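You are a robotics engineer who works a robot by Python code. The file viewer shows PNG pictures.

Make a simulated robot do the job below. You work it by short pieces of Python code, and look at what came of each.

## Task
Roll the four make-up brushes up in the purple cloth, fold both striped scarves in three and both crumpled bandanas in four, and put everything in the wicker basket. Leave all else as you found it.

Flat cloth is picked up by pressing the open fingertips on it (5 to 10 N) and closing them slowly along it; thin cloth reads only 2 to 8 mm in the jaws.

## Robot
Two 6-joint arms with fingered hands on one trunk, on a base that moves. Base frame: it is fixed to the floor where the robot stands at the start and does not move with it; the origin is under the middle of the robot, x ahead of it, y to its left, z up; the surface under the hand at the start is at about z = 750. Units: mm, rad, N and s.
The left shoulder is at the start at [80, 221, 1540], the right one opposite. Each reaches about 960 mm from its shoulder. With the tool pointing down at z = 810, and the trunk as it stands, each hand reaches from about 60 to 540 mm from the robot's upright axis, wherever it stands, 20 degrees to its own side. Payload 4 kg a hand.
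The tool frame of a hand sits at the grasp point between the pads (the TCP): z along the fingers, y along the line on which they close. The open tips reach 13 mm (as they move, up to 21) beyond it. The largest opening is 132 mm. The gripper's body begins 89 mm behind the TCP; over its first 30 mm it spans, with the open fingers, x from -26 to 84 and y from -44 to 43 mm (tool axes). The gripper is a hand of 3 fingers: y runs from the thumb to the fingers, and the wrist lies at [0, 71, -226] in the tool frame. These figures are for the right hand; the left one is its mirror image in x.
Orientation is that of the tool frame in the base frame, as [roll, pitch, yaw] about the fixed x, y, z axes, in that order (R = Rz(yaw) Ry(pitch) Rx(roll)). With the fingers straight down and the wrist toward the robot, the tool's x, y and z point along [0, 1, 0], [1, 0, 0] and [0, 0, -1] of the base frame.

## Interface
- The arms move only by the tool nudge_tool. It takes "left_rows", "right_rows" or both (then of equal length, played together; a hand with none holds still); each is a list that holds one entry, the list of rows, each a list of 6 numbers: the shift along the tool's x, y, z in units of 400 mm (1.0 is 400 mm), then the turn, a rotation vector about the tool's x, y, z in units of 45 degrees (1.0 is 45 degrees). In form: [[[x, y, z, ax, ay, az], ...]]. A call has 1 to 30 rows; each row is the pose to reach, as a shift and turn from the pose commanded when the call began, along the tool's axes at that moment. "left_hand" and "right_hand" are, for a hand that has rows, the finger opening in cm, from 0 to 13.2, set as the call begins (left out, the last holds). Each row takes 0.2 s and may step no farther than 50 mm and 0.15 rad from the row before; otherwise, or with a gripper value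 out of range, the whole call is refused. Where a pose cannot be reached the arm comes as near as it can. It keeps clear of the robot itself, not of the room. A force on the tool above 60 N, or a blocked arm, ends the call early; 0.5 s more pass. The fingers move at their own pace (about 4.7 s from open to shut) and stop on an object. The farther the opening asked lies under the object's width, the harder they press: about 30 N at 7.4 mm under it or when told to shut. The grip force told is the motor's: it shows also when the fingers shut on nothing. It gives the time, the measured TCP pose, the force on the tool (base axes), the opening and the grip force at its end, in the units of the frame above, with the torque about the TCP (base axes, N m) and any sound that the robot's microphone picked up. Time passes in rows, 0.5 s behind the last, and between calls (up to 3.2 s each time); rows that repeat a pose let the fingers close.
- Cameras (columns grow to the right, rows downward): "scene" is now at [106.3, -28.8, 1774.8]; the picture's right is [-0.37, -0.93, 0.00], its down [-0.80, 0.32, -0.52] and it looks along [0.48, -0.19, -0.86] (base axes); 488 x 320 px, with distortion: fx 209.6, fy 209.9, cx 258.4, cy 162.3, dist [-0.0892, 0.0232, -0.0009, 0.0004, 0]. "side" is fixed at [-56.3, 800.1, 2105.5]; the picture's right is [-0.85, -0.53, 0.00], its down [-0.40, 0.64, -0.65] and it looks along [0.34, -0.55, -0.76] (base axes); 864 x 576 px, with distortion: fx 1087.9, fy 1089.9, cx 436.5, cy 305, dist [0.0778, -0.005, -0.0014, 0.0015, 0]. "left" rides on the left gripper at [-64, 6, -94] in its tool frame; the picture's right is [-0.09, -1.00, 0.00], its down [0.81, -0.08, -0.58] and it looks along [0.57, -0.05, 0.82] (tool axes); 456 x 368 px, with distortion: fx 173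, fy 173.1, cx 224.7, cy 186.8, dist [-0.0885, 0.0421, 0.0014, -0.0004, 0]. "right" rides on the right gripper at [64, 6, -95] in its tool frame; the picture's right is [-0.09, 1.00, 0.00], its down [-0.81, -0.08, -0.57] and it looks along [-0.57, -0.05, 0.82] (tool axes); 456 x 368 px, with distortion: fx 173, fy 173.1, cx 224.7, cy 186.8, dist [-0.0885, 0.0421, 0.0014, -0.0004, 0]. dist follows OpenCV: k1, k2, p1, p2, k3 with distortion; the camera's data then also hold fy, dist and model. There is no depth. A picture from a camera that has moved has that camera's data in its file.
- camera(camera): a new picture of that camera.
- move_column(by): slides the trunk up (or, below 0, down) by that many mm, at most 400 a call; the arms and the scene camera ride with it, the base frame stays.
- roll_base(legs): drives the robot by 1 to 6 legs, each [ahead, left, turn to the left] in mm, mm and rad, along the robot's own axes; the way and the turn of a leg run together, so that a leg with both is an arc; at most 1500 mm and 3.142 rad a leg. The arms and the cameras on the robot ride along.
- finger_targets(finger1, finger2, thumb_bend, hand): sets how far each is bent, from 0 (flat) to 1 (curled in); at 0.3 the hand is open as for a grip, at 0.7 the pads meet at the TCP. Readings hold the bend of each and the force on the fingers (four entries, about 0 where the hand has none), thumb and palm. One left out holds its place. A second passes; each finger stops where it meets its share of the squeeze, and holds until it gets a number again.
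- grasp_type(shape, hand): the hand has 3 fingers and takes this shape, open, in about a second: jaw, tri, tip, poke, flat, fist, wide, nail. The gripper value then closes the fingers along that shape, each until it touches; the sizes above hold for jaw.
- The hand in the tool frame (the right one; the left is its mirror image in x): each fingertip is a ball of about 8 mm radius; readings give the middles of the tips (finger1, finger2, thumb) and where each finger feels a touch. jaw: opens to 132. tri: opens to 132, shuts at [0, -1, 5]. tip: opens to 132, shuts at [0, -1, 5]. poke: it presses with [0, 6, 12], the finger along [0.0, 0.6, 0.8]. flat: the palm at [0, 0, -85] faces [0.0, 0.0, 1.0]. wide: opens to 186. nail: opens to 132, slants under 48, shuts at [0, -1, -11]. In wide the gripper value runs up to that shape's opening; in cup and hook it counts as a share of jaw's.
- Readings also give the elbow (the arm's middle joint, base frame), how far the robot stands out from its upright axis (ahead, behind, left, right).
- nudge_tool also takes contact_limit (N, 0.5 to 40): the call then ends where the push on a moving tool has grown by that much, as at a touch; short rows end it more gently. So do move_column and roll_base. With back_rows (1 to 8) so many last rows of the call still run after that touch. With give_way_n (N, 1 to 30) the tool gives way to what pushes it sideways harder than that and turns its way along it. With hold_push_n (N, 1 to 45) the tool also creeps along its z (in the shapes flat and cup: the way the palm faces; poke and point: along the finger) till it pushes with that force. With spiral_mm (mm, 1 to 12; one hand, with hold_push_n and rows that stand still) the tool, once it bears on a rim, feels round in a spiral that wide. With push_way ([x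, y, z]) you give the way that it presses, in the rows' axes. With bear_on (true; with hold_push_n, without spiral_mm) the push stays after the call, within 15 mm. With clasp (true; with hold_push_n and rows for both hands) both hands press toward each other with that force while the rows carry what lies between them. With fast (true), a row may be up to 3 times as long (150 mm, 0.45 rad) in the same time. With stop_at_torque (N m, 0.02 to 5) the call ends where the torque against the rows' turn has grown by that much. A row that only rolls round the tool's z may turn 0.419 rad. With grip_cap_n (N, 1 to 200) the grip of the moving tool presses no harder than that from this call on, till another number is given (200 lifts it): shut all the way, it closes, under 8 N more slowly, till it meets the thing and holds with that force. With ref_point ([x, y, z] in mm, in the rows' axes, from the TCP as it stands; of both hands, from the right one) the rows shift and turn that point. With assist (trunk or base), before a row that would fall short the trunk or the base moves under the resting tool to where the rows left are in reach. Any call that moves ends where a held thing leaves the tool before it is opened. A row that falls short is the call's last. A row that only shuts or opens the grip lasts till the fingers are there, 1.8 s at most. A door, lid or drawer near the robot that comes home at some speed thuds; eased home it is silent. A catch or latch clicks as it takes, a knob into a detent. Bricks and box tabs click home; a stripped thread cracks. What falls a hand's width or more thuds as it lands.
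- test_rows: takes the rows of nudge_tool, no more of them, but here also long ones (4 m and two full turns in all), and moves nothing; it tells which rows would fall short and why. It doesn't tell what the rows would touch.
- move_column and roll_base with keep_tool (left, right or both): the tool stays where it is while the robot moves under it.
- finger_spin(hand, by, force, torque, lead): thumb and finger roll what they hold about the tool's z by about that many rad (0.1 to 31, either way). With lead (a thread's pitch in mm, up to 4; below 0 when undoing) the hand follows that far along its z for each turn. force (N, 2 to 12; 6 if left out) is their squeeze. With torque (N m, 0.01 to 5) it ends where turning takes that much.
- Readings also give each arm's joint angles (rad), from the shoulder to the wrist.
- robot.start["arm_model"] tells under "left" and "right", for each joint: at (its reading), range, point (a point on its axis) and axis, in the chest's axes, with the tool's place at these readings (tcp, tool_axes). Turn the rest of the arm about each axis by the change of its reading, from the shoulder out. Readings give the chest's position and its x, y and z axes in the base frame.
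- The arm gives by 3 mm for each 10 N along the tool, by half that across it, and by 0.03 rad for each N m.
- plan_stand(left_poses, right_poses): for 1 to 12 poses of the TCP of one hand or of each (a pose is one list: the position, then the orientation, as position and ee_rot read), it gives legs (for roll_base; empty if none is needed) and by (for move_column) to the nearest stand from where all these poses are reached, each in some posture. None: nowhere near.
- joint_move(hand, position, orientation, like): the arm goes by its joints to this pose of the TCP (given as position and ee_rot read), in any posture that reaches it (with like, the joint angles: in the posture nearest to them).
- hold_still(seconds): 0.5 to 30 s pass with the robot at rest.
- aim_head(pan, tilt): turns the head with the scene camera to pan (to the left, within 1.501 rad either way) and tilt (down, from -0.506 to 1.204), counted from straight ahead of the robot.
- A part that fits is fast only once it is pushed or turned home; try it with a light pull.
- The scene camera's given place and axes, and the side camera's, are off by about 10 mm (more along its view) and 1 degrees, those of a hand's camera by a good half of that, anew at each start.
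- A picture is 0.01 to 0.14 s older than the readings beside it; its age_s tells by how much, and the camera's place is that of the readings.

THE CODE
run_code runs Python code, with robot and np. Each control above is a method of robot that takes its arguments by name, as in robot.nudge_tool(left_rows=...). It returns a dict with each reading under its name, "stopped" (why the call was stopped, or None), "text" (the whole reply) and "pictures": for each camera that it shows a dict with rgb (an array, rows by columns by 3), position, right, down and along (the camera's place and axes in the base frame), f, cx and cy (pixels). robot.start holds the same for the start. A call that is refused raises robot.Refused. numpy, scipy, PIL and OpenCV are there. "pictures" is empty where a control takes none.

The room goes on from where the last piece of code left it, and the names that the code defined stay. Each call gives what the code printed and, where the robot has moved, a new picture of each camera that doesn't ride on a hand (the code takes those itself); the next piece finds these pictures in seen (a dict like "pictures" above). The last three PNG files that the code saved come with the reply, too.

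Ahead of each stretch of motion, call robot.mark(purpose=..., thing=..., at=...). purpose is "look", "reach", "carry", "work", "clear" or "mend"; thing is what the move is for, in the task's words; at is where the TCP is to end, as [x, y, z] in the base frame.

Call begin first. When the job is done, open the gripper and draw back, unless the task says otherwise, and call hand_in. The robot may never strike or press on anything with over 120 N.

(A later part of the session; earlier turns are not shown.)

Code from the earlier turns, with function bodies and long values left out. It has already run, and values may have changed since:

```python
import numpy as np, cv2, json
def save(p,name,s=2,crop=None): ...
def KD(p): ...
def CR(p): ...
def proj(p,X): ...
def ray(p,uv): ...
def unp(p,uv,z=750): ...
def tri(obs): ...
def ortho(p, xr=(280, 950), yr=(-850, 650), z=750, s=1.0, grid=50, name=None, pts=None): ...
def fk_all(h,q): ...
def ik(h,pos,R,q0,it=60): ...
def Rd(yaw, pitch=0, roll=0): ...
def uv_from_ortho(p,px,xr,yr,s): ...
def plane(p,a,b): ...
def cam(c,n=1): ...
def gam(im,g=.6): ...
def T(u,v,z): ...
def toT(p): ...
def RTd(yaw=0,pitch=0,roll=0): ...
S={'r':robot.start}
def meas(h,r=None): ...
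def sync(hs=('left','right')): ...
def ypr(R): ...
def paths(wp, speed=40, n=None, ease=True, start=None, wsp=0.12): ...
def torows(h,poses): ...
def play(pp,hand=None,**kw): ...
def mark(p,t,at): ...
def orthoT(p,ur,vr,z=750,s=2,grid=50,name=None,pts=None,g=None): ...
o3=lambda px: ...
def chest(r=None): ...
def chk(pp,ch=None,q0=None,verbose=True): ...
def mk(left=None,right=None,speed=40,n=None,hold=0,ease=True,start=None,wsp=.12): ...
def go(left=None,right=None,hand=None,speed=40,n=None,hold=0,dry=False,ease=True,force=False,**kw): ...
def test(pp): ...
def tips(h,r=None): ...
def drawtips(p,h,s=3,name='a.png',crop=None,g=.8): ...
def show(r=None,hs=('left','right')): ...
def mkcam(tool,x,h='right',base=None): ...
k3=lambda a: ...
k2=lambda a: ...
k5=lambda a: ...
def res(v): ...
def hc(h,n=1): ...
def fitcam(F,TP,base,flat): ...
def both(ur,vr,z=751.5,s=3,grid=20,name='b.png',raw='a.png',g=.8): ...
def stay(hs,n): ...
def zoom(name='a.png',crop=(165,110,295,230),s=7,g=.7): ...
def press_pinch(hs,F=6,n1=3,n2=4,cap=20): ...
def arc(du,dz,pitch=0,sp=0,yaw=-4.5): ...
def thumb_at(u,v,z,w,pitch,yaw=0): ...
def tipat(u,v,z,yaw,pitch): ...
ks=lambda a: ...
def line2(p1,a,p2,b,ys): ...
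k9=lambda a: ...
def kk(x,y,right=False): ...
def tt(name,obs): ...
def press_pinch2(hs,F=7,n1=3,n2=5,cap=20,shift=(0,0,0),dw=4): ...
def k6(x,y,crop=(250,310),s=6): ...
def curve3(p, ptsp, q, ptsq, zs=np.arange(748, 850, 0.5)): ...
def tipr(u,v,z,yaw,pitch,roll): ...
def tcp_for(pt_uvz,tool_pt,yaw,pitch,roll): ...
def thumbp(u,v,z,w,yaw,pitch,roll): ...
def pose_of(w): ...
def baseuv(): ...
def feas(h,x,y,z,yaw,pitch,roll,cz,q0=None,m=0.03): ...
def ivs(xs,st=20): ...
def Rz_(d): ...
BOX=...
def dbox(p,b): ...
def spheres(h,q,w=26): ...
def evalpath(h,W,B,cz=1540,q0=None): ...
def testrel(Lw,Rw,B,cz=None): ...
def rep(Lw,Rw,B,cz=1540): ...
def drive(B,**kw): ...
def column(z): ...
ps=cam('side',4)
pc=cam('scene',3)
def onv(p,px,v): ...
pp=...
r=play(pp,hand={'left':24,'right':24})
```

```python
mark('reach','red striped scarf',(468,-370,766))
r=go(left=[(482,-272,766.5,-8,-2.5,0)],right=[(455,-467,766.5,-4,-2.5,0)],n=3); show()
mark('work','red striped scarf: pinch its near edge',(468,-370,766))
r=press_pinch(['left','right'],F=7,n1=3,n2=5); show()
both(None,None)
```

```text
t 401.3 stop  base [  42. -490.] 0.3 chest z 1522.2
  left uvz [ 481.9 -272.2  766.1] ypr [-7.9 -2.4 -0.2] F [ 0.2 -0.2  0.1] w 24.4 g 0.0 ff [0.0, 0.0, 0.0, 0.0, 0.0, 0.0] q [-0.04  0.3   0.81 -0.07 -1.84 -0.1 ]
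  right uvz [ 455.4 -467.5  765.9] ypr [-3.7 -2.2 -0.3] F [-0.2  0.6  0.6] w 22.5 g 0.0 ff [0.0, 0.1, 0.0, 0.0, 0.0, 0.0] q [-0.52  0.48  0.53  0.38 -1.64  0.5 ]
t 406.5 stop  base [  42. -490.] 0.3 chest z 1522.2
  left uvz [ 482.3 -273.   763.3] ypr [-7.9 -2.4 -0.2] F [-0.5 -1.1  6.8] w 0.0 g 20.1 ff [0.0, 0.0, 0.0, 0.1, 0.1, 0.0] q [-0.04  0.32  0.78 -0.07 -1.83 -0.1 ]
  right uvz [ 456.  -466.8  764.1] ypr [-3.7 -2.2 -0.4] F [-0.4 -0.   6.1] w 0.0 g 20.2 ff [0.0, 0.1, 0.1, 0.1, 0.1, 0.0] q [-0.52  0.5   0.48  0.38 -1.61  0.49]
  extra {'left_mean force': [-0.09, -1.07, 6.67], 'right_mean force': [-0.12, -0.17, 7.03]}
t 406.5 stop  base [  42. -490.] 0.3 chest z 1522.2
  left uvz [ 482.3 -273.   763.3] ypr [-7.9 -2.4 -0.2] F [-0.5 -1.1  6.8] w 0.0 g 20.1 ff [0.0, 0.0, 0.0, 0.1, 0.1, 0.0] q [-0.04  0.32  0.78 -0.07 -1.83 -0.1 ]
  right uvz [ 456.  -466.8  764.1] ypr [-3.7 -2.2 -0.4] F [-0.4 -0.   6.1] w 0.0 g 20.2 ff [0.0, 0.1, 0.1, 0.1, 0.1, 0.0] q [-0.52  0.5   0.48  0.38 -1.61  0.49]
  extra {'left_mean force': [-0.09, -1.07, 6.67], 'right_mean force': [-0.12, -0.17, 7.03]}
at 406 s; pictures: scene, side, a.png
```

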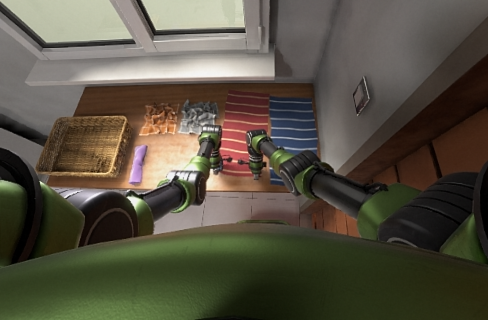

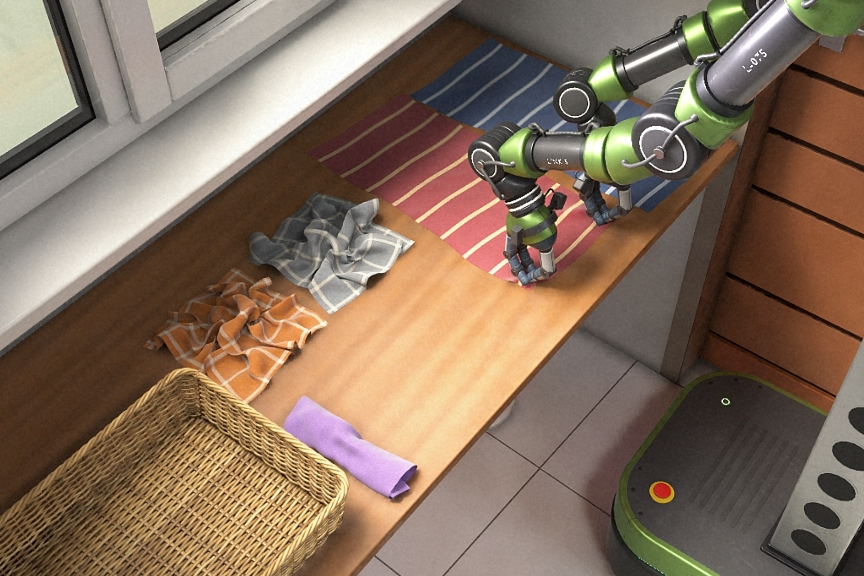

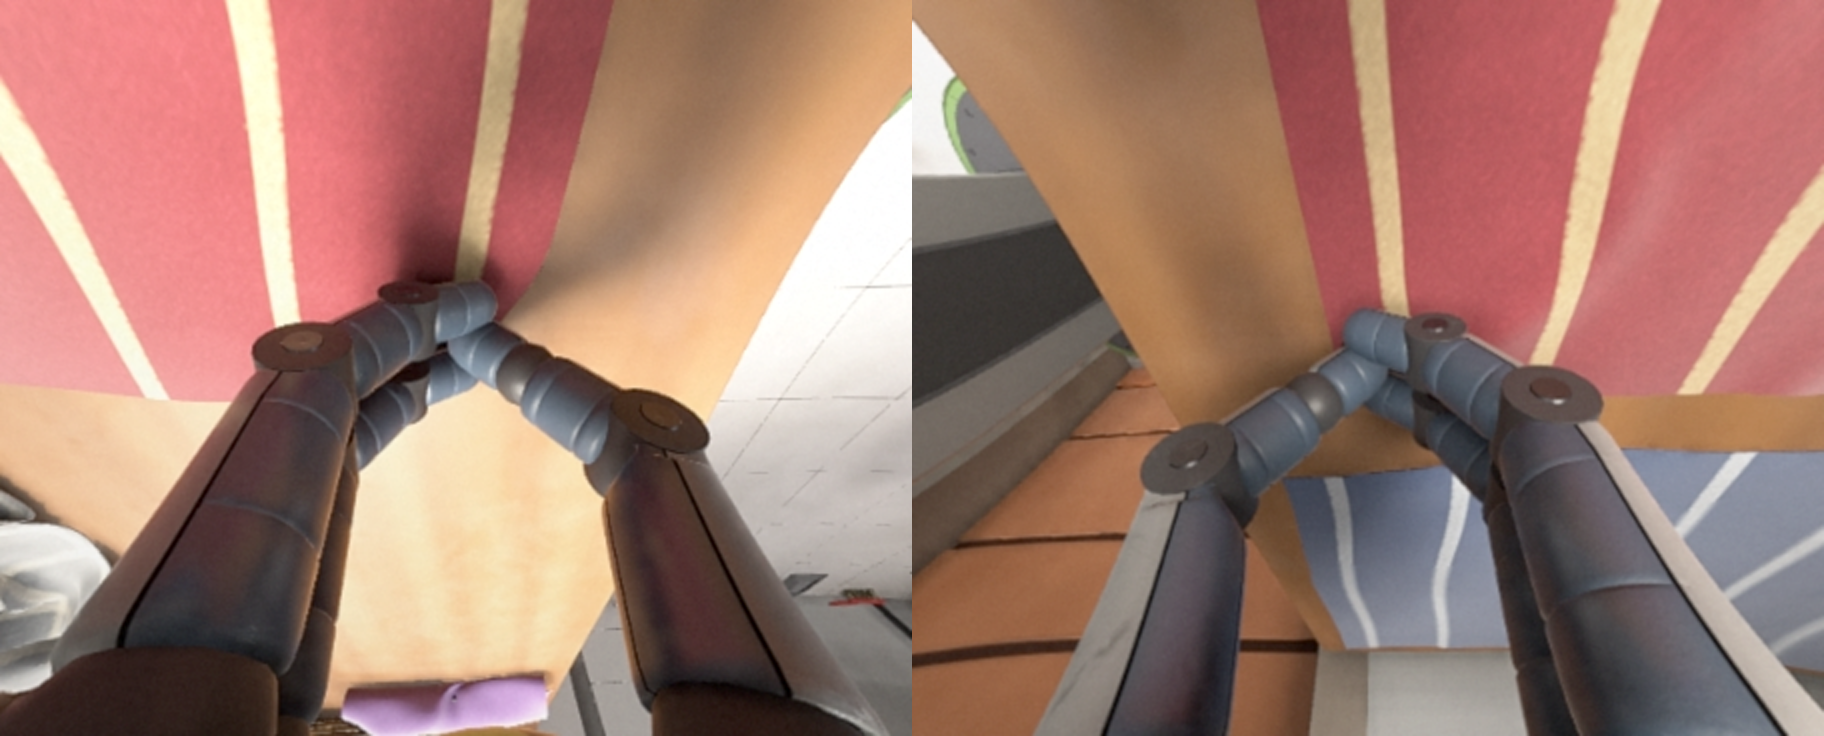

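```python
mark('work','red striped scarf: draw it out from under the sill',(215,-365,800))
sync(['left','right'])
r=go(left=[(476,-272,783,-7,0,0)],right=[(451,-467,783,-4,0,0)],n=3,hold=1); show()
print(r['left_fingertips'],r['right_fingertips'])
both(None,None); ps=cam('side',2); save(ps,'b.png',8,(480,180,660,310))
```

```text
t 407.8 stop  base [  42. -490.] 0.3 chest z 1522.2
  left uvz [ 474.9 -271.2  780.4] ypr [-6.9  0.1  0.2] F [ 0.3 -0.5 -0.7] w 0.0 g 2.9 ff [0.1, 0.0, 0.0, 0.0, 0.0, 0.0] q [-0.04  0.21  1.   -0.07 -1.9  -0.09]
  right uvz [ 449.5 -467.8  781.5] ypr [-4.1 -0.1  0.2] F [-0.3  0.1 -0.4] w 0.0 g 3.1 ff [0.0, 0.1, 0.1, 0.1, 0.0, 0.1] q [-0.53  0.34  0.81  0.39 -1.74  0.56]
[[-11.9, 0.6, 4.7], [11.4, 0.7, 3.9], [-0.1, -3.3, 1.8]] [[11.8, 1.5, 4.0], [-11.3, 0.9, 4.0], [-0.3, -3.0, 2.3]]
at 408 s; pictures: scene, side, a.png, b.png
```

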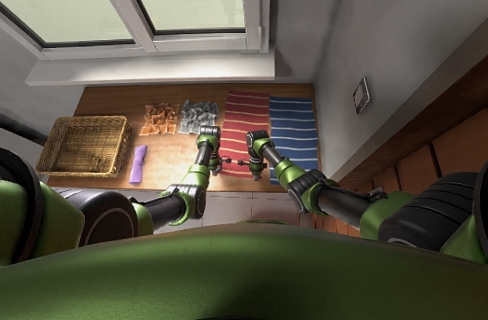

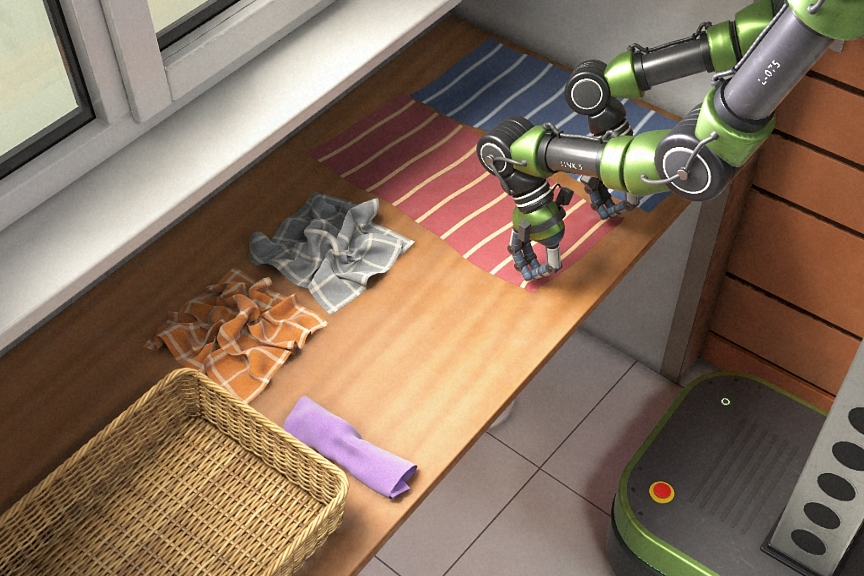

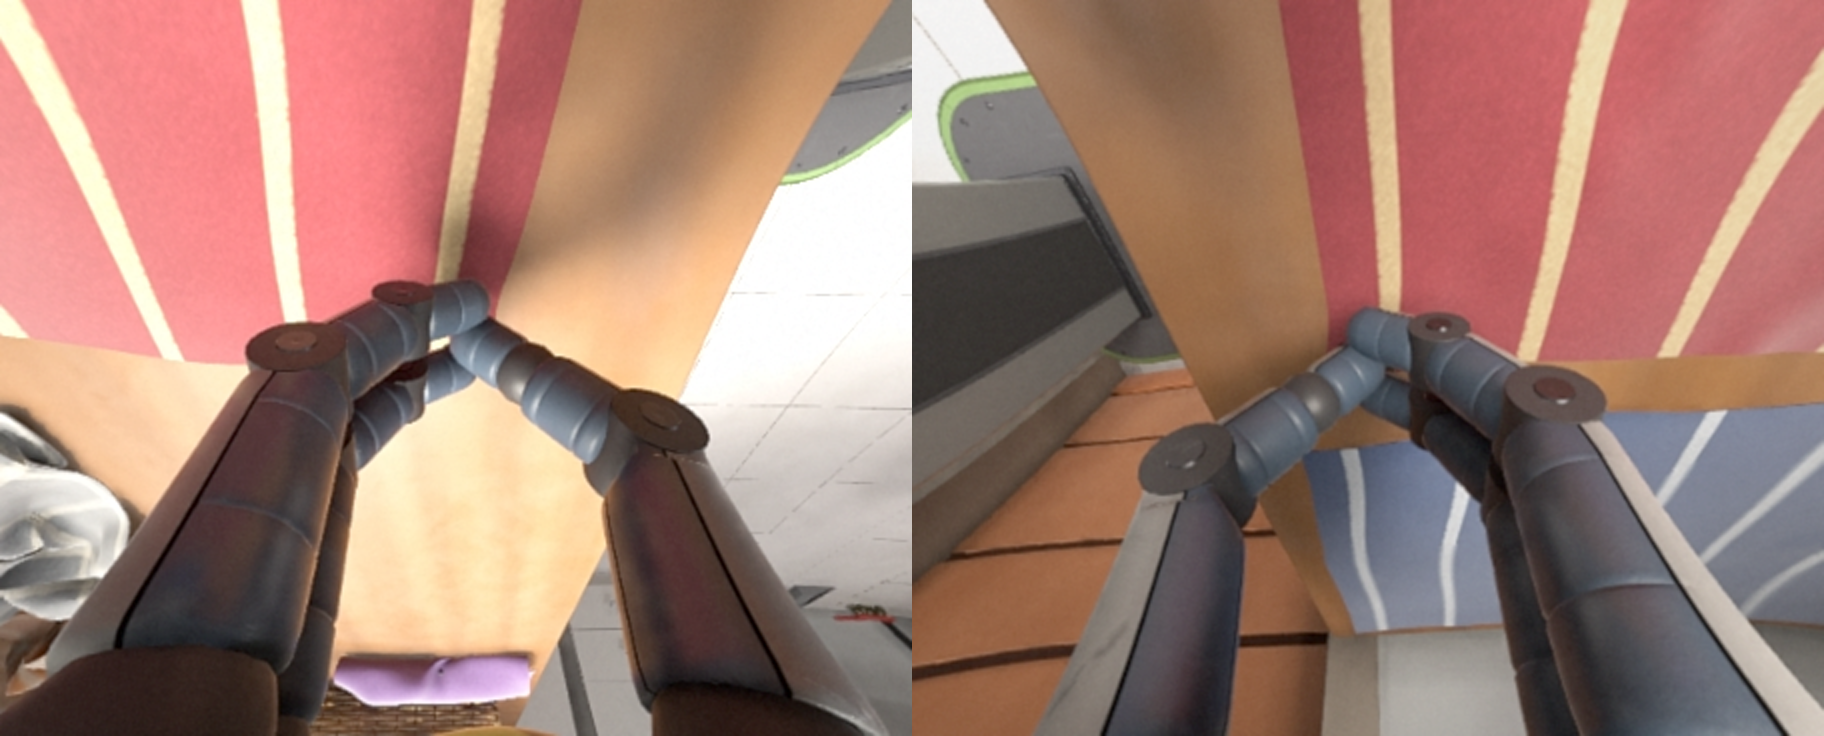

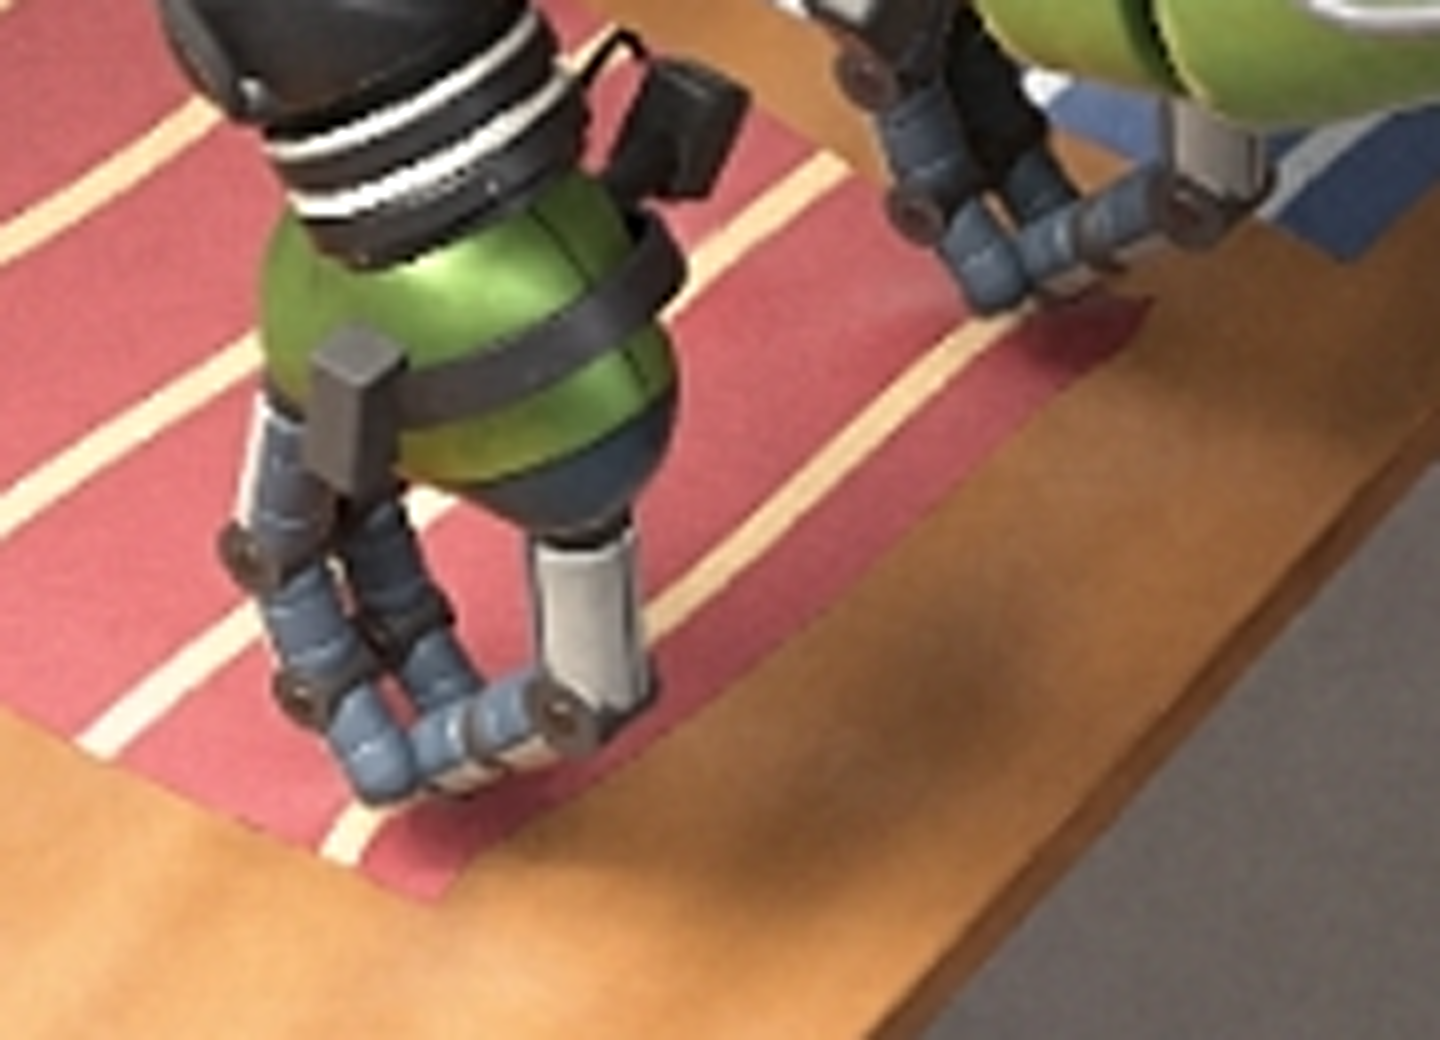

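```python
both((400,560),((-340,-220),(-530,-410)),z=751.5,s=5)
ps=cam('side',3); orthoT(ps,(340,1060),(-860,-160),z=751.5,s=1.5,grid=50,name='c.png',g=0.7)
```

```text
at 408 s; pictures: a.png, b.png, c.png
```

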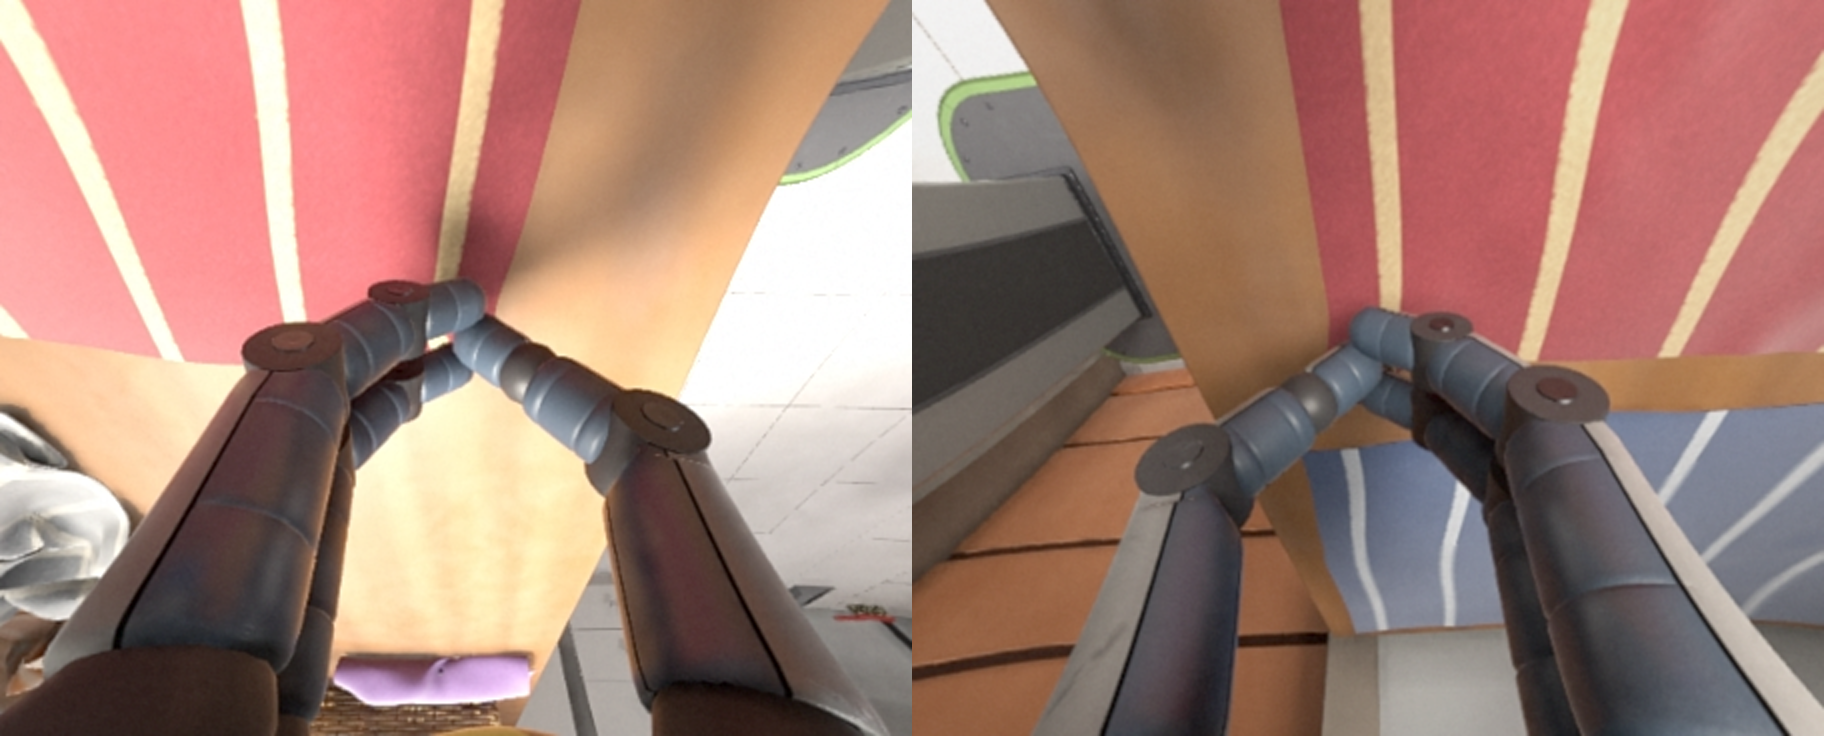

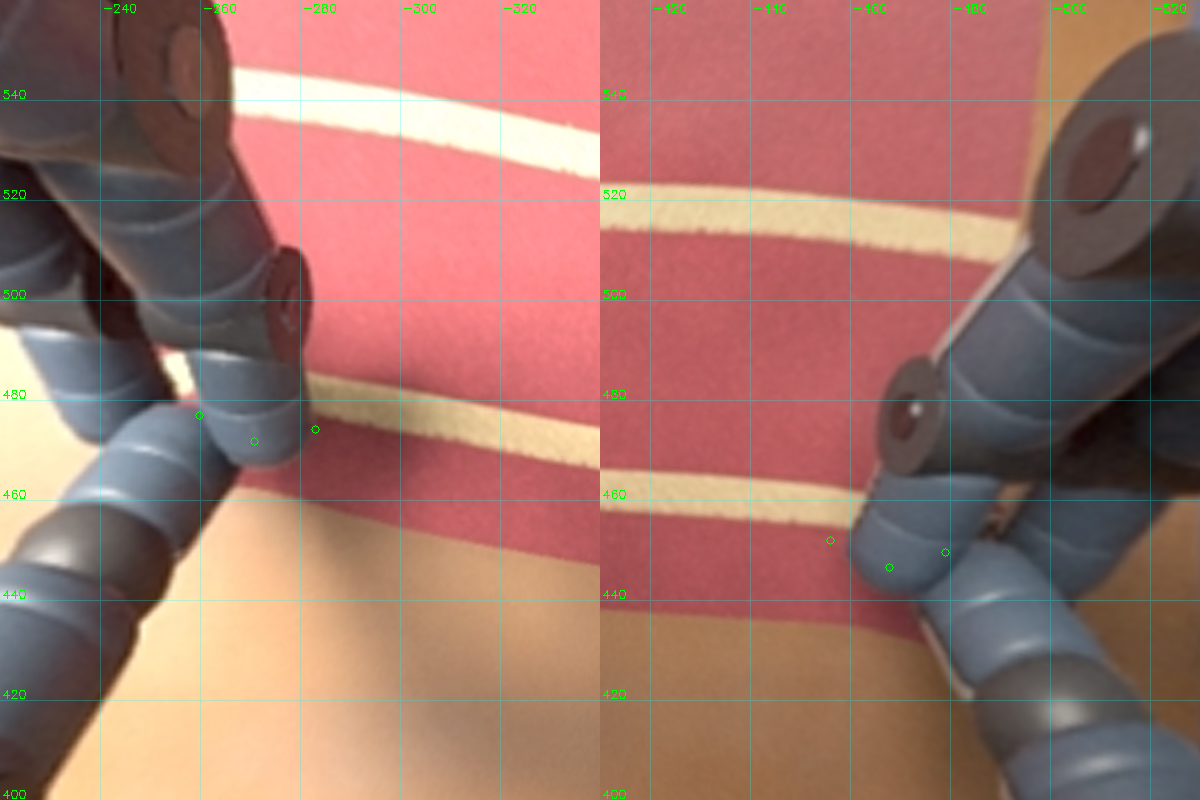

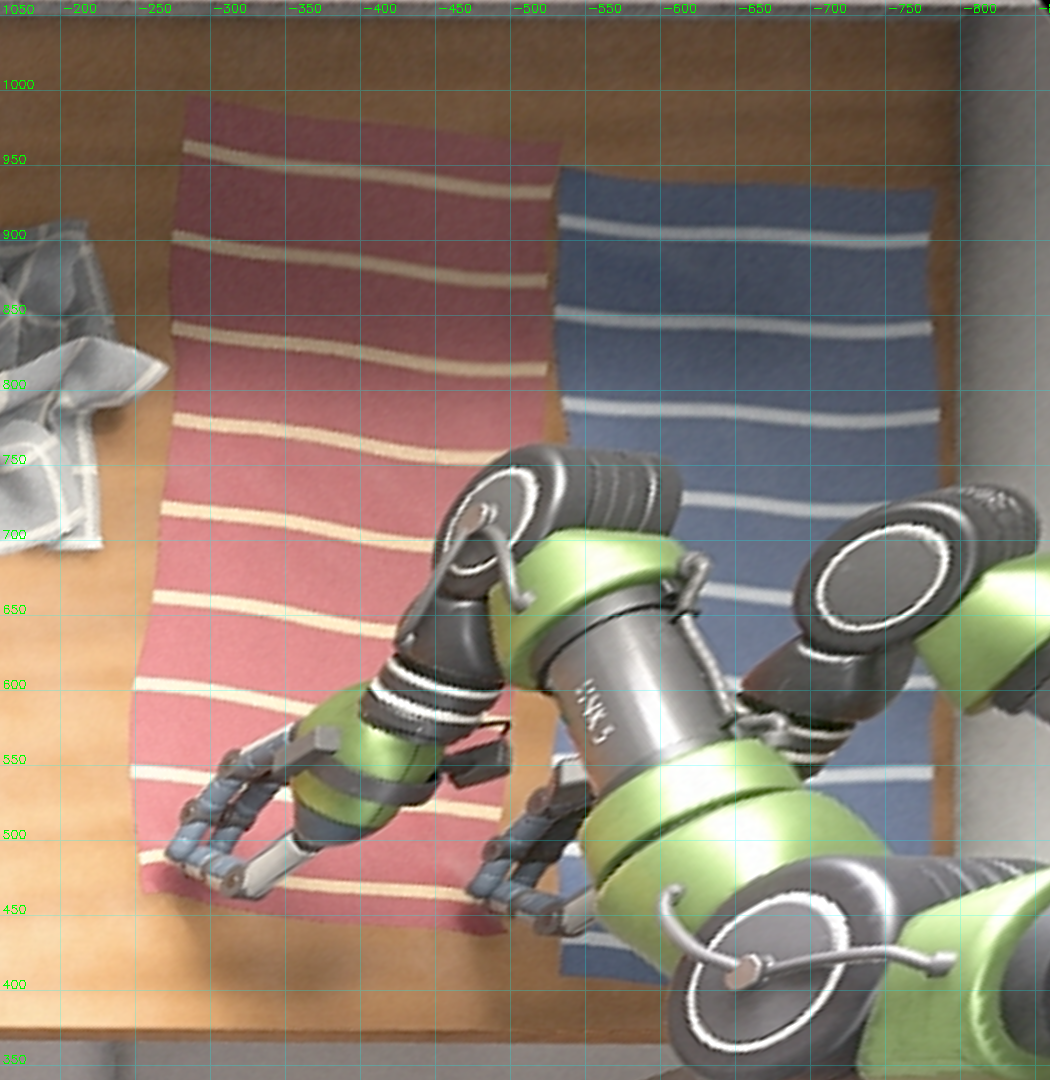

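```python
mark('mend','red striped scarf: pinch again with a wider bite',(485,-370,766))
sync(['left','right'])
pp=go(left=[(492,-274,781,-8,1,0),(498.5,-275,767,-8,1,0)],right=[(466,-467,781,-4,1,0),(471,-467,767,-4,1,0)],n=7,dry=True); test(pp)
r=play(pp,hand={'left':44,'right':44}); show()
both(None,None); import shutil; shutil.copy('a.png','b.png')
r=press_pinch(['left','right'],F=7,n1=3,n2=9)
print(r['left_fingertips'],r['right_fingertips'])
both(None,None); ps=cam('side',2); save(ps,'c.png',8,(480,180,660,310))
```

```text
chk left 7 rows; bad [] margin(rad,joint,row) (0.12, 5.0, 0.0) maxdq 0.05
 chk right 7 rows; bad [] margin(rad,joint,row) (0.28, 5.0, 0.0) maxdq 0.08
test 7 rows: ['every row is in reach']
t 410.0 stop  base [  42. -490.] 0.3 chest z 1522.2
  left uvz [ 498.3 -275.4  766.9] ypr [-7.9  0.8  0.1] F [-0.7  0.3 -0.1] w 44.1 g 0.1 ff [0.0, 0.0, 0.0, 0.0, 0.0, 0.0] q [-0.04  0.3   0.82 -0.07 -1.81 -0.09]
  right uvz [ 471.8 -467.2  766.4] ypr [-4.2  0.6  0.1] F [-0.6  0.3  0.4] w 43.7 g 0.0 ff [0.0, 0.0, 0.0, 0.0, 0.0, 0.0] q [-0.52  0.47  0.55  0.36 -1.61  0.49]
t 415.3 stop  base [  42. -490.] 0.3 chest z 1522.3
  left uvz [ 499.5 -275.6  765.3] ypr [-8.   0.8  0.1] F [ 0.1 -0.6  7. ] w 0.0 g 19.9 ff [0.1, 0.1, 0.0, 0.0, 0.0, 0.0] q [-0.04  0.32  0.79 -0.07 -1.79 -0.09]
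  right uvz [ 472.4 -466.4  765. ] ypr [-4.2  0.7  0.2] F [-1.1 -0.9  8.8] w 0.0 g 19.9 ff [0.1, 0.0, 0.0, 0.1, 0.0, 0.1] q [-0.52  0.5   0.49  0.37 -1.58  0.48]
  extra {'left_mean force': [-0.61, -1.04, 6.82], 'right_mean force': [-0.48, -0.03, 6.77]}
Traceback (most recent call last):
  File "code166", line 7, in <module>
    print(r['left_fingertips'],r['right_fingertips'])
          ~^^^^^^^^^^^^^^^^^^^
TypeError: 'NoneType' object is not subscriptable
at 415 s; pictures: scene, side, a.png, b.png
```

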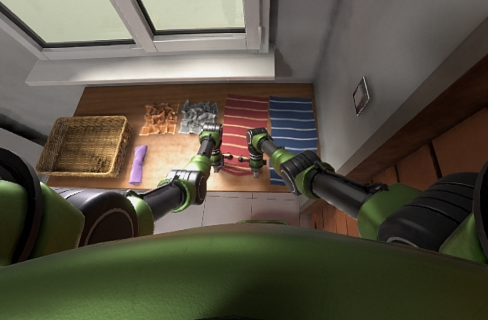

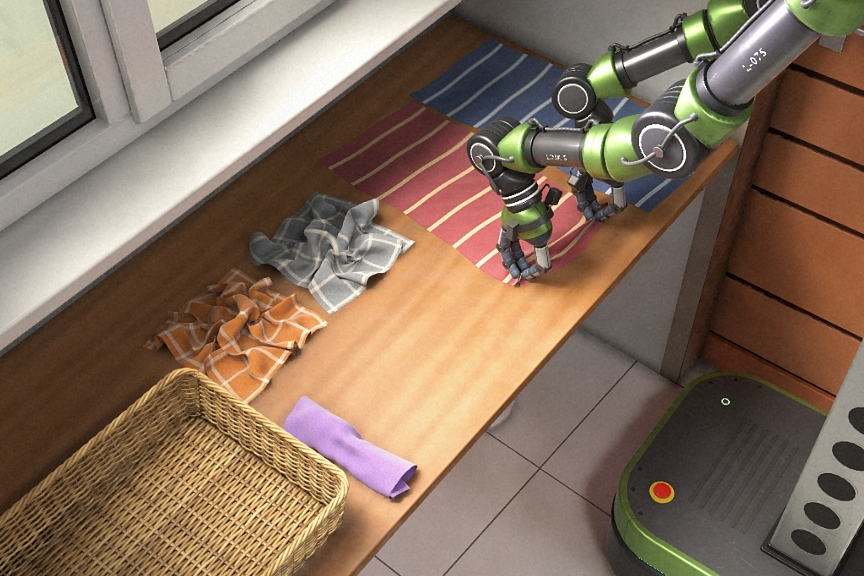

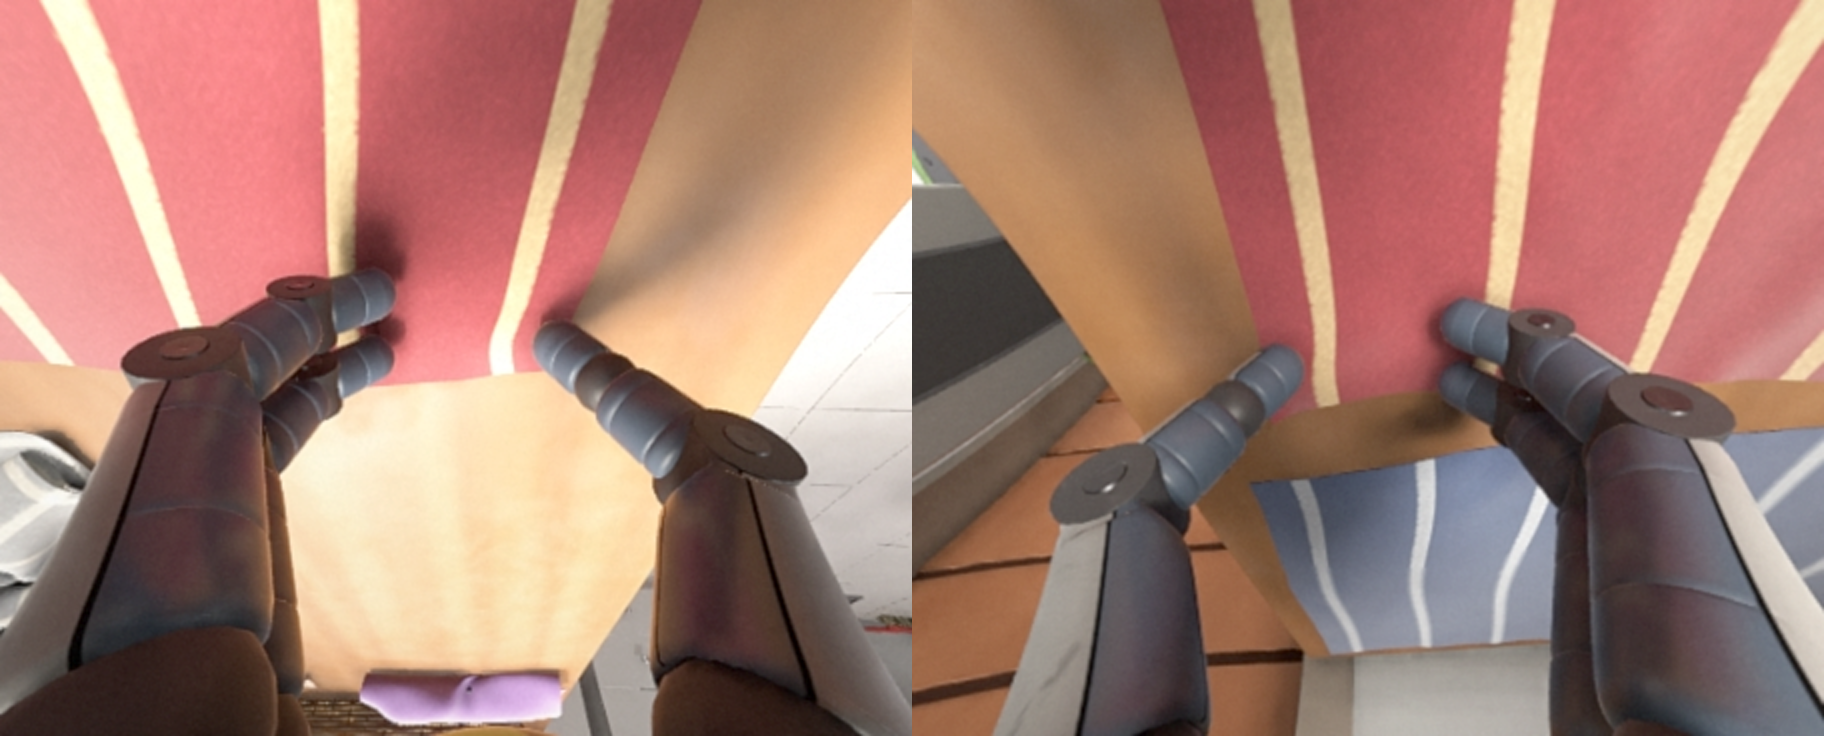

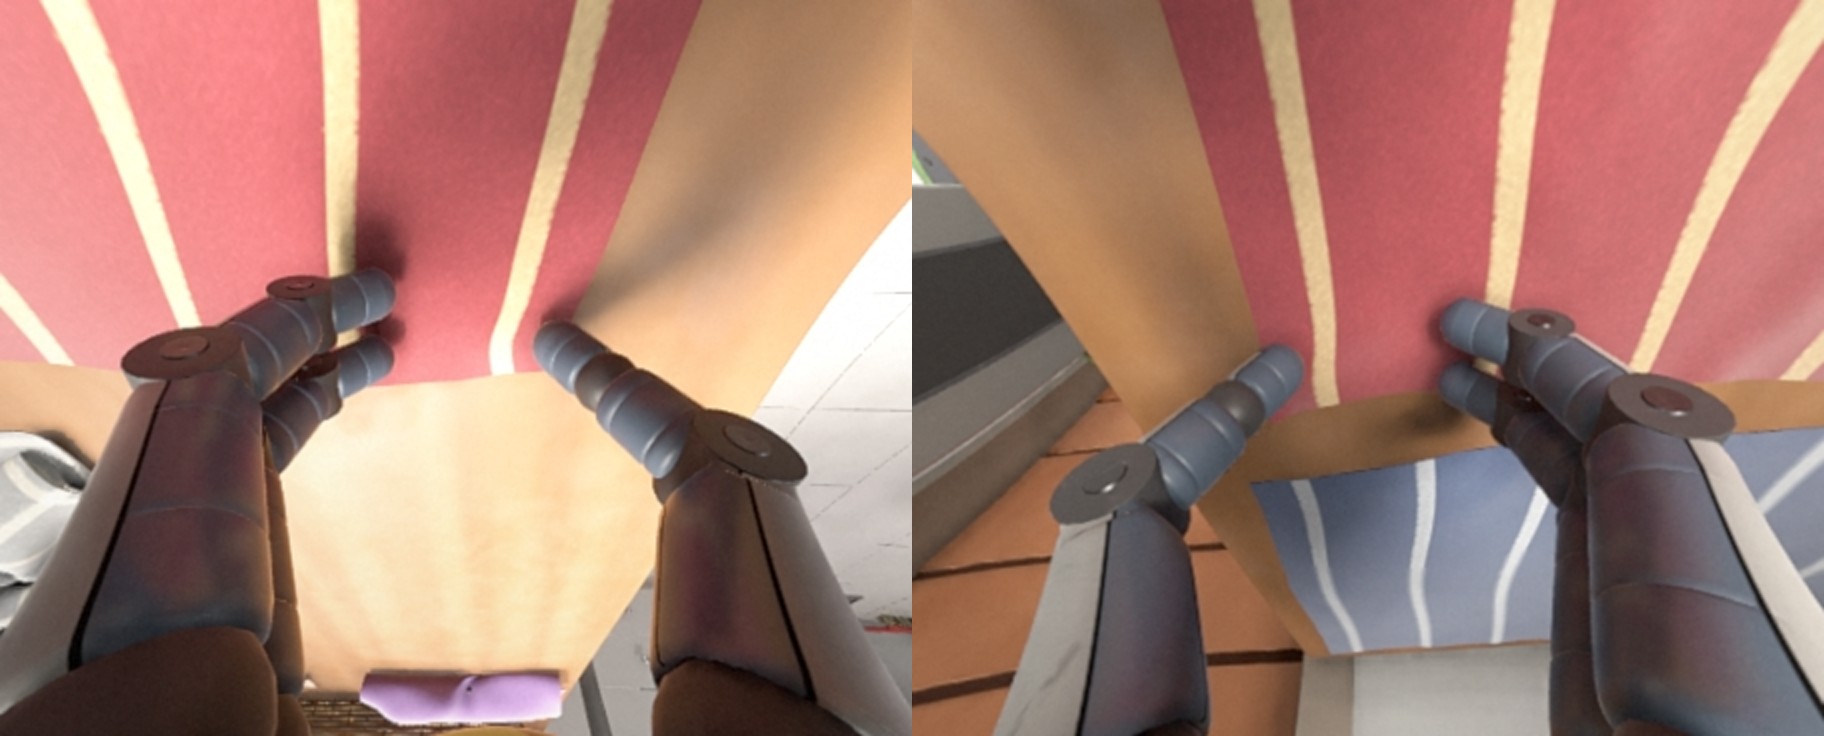

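```python
r=S['r']; print(r['left_fingertips'],r['right_fingertips'])
both(None,None); ps=cam('side',2); save(ps,'c.png',8,(480,180,660,310))
```

```text
[[-12.1, 3.9, 5.9], [12.1, 4.7, 5.0], [0.5, -12.4, 3.5]] [[12.1, 5.5, 5.7], [-11.8, 5.6, 4.5], [-0.4, -11.5, 4.3]]
at 415 s; pictures: a.png, c.png
```

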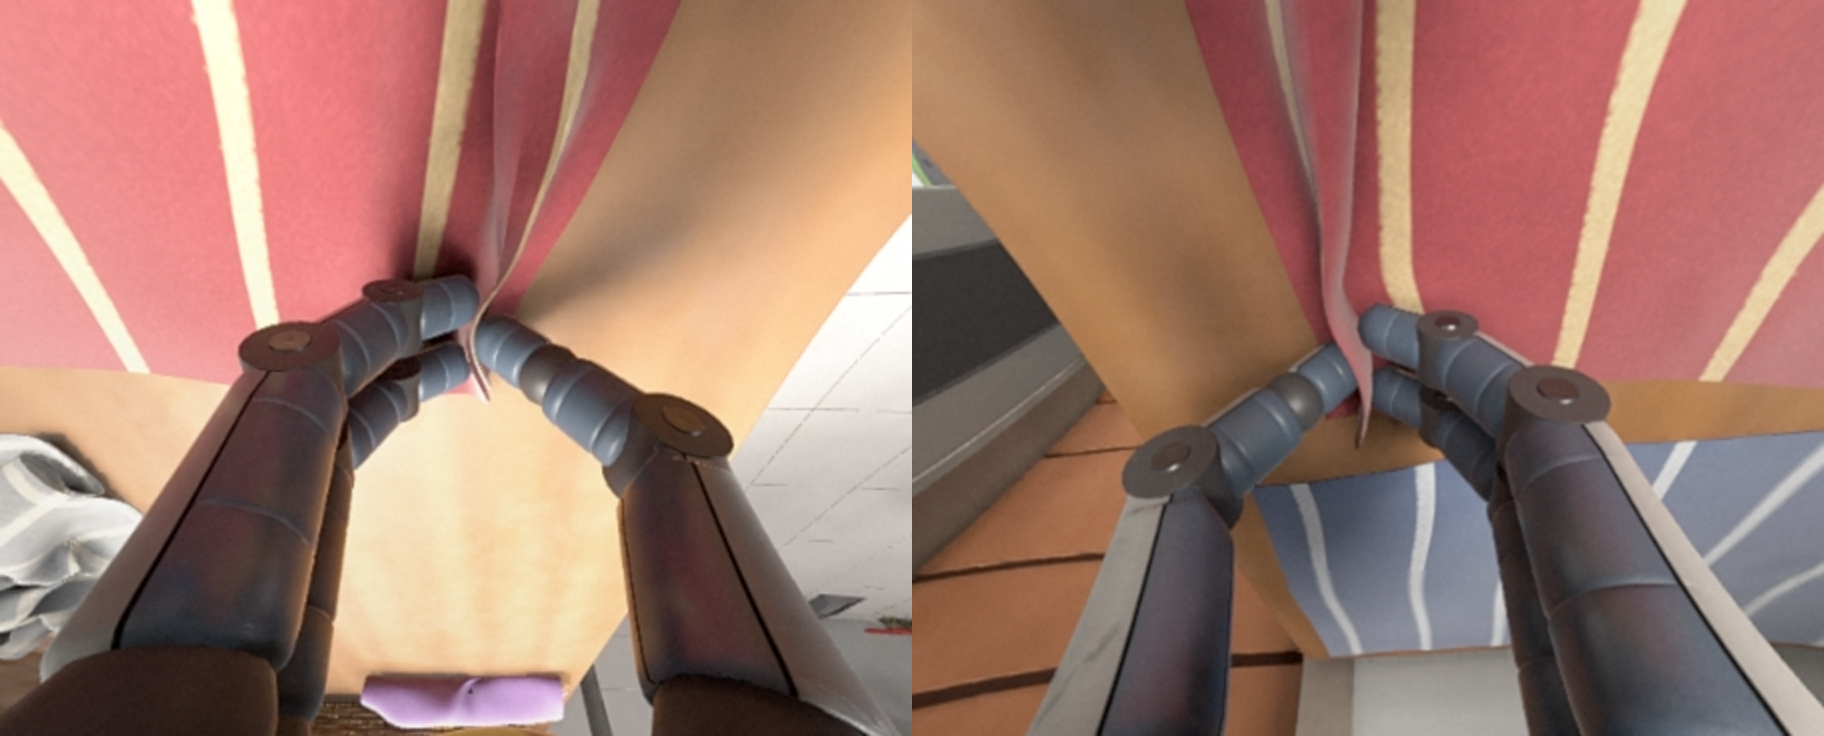

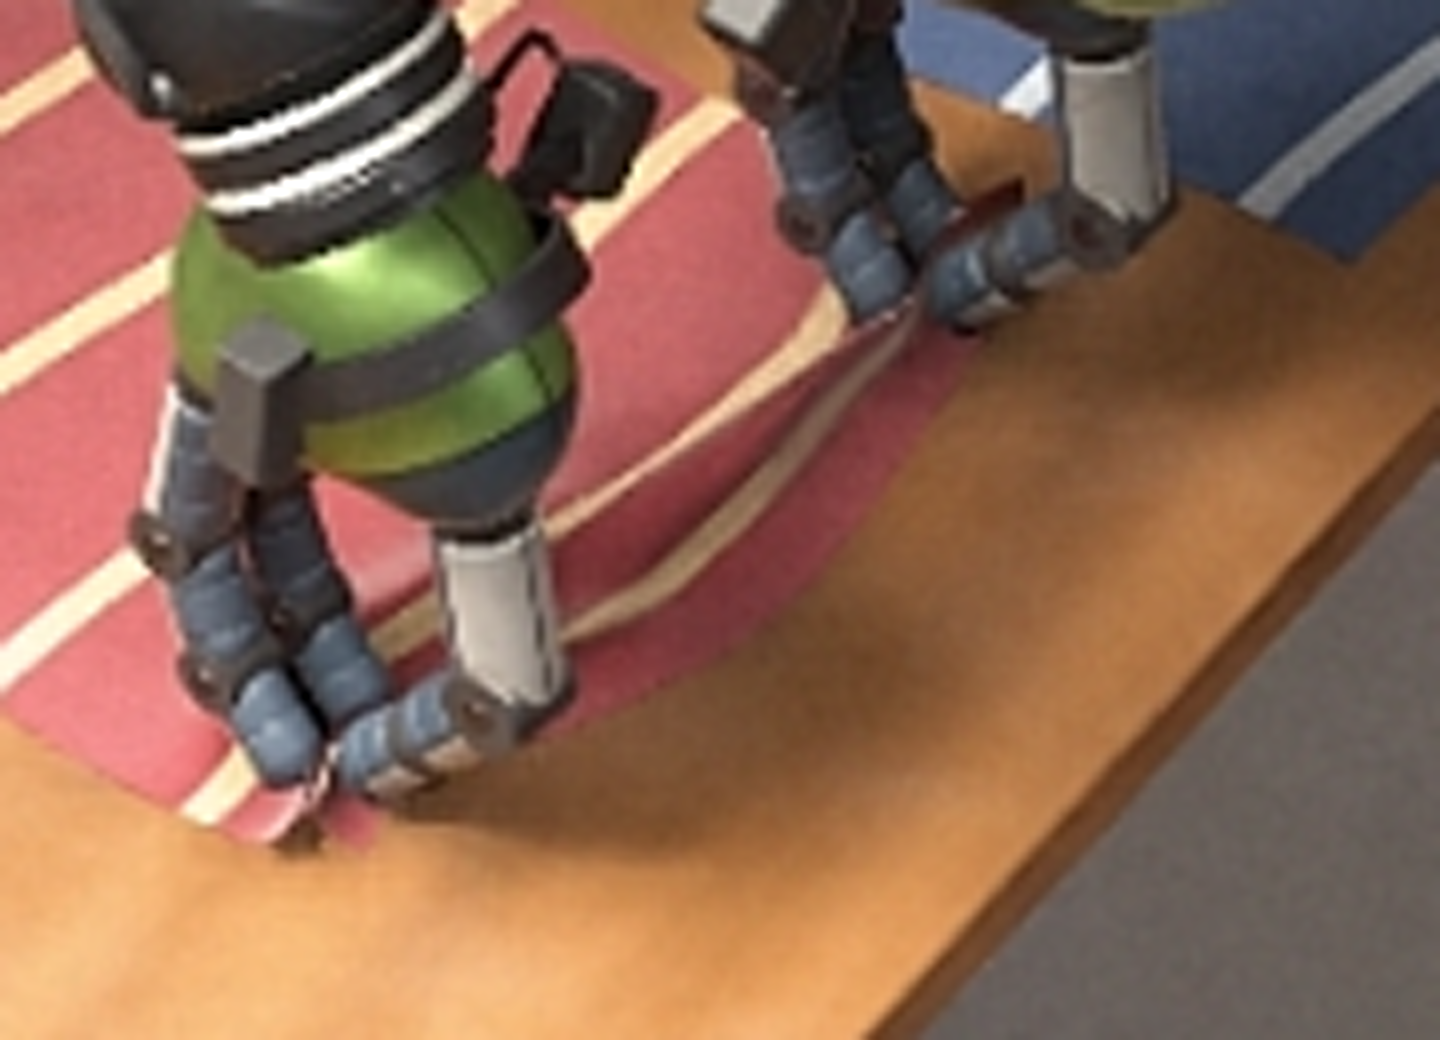

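```python
mark('work','red striped scarf: draw it out from under the sill',(290,-362,797))
sync(['left','right'])
r=go(left=[(488,-274.5,782,-7,2,0)],right=[(463,-467,782,-4,2,0)],n=3); show()
r=S['r']
if r['left_grasp_force']>12 and r['right_grasp_force']>12:
    r=go(left=[(400,-270,793,-4,6,0),(292,-265,797,0,8,0)],right=[(388,-463.5,793,-2,6,0),(292,-459,797,0,8,0)],n=9); show()
both(None,None); ps=cam('side',2); orthoT(ps,(240,1000),(-860,-160),z=751.5,s=1.5,grid=50,name='c.png',g=0.7)
```

```text
t 416.6 stop  base [  42. -490.] 0.3 chest z 1522.2
  left uvz [ 487.1 -274.5  779.4] ypr [-7.3  1.9 -0.1] F [-0.5 -1.2  0.1] w 0.0 g 19.9 ff [0.0, 0.0, 0.0, 0.0, 0.0, 0.1] q [-0.04  0.22  0.99 -0.06 -1.87 -0.09]
  right uvz [ 462.3 -467.7  779.9] ypr [-3.8  2.1 -0.3] F [-0.1  0.4  0.1] w 0.0 g 20.3 ff [0.0, 0.1, 0.0, 0.0, 0.1, 0.0] q [-0.53  0.36  0.79  0.36 -1.7   0.55]
t 418.9 stop  base [  42. -490.] 0.3 chest z 1522.2
  left uvz [ 291.1 -265.   794.4] ypr [-0.4  7.9 -0.2] F [-0.2 -1.1  0.5] w 0.0 g 20.7 ff [0.0, 0.0, 0.1, 0.0, 0.1, 0.0] q [ 0.01 -0.39  1.68 -0.01 -1.84 -0.03]
  right uvz [ 290.3 -460.1  794.7] ypr [-0.   7.9 -0.3] F [0.  0.6 0.3] w 0.0 g 20.5 ff [0.0, 0.1, 0.0, 0.1, 0.0, 0.0] q [-0.88 -0.1   1.44  0.43 -1.7   0.87]
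at 419 s; pictures: scene, side, a.png, c.png
```

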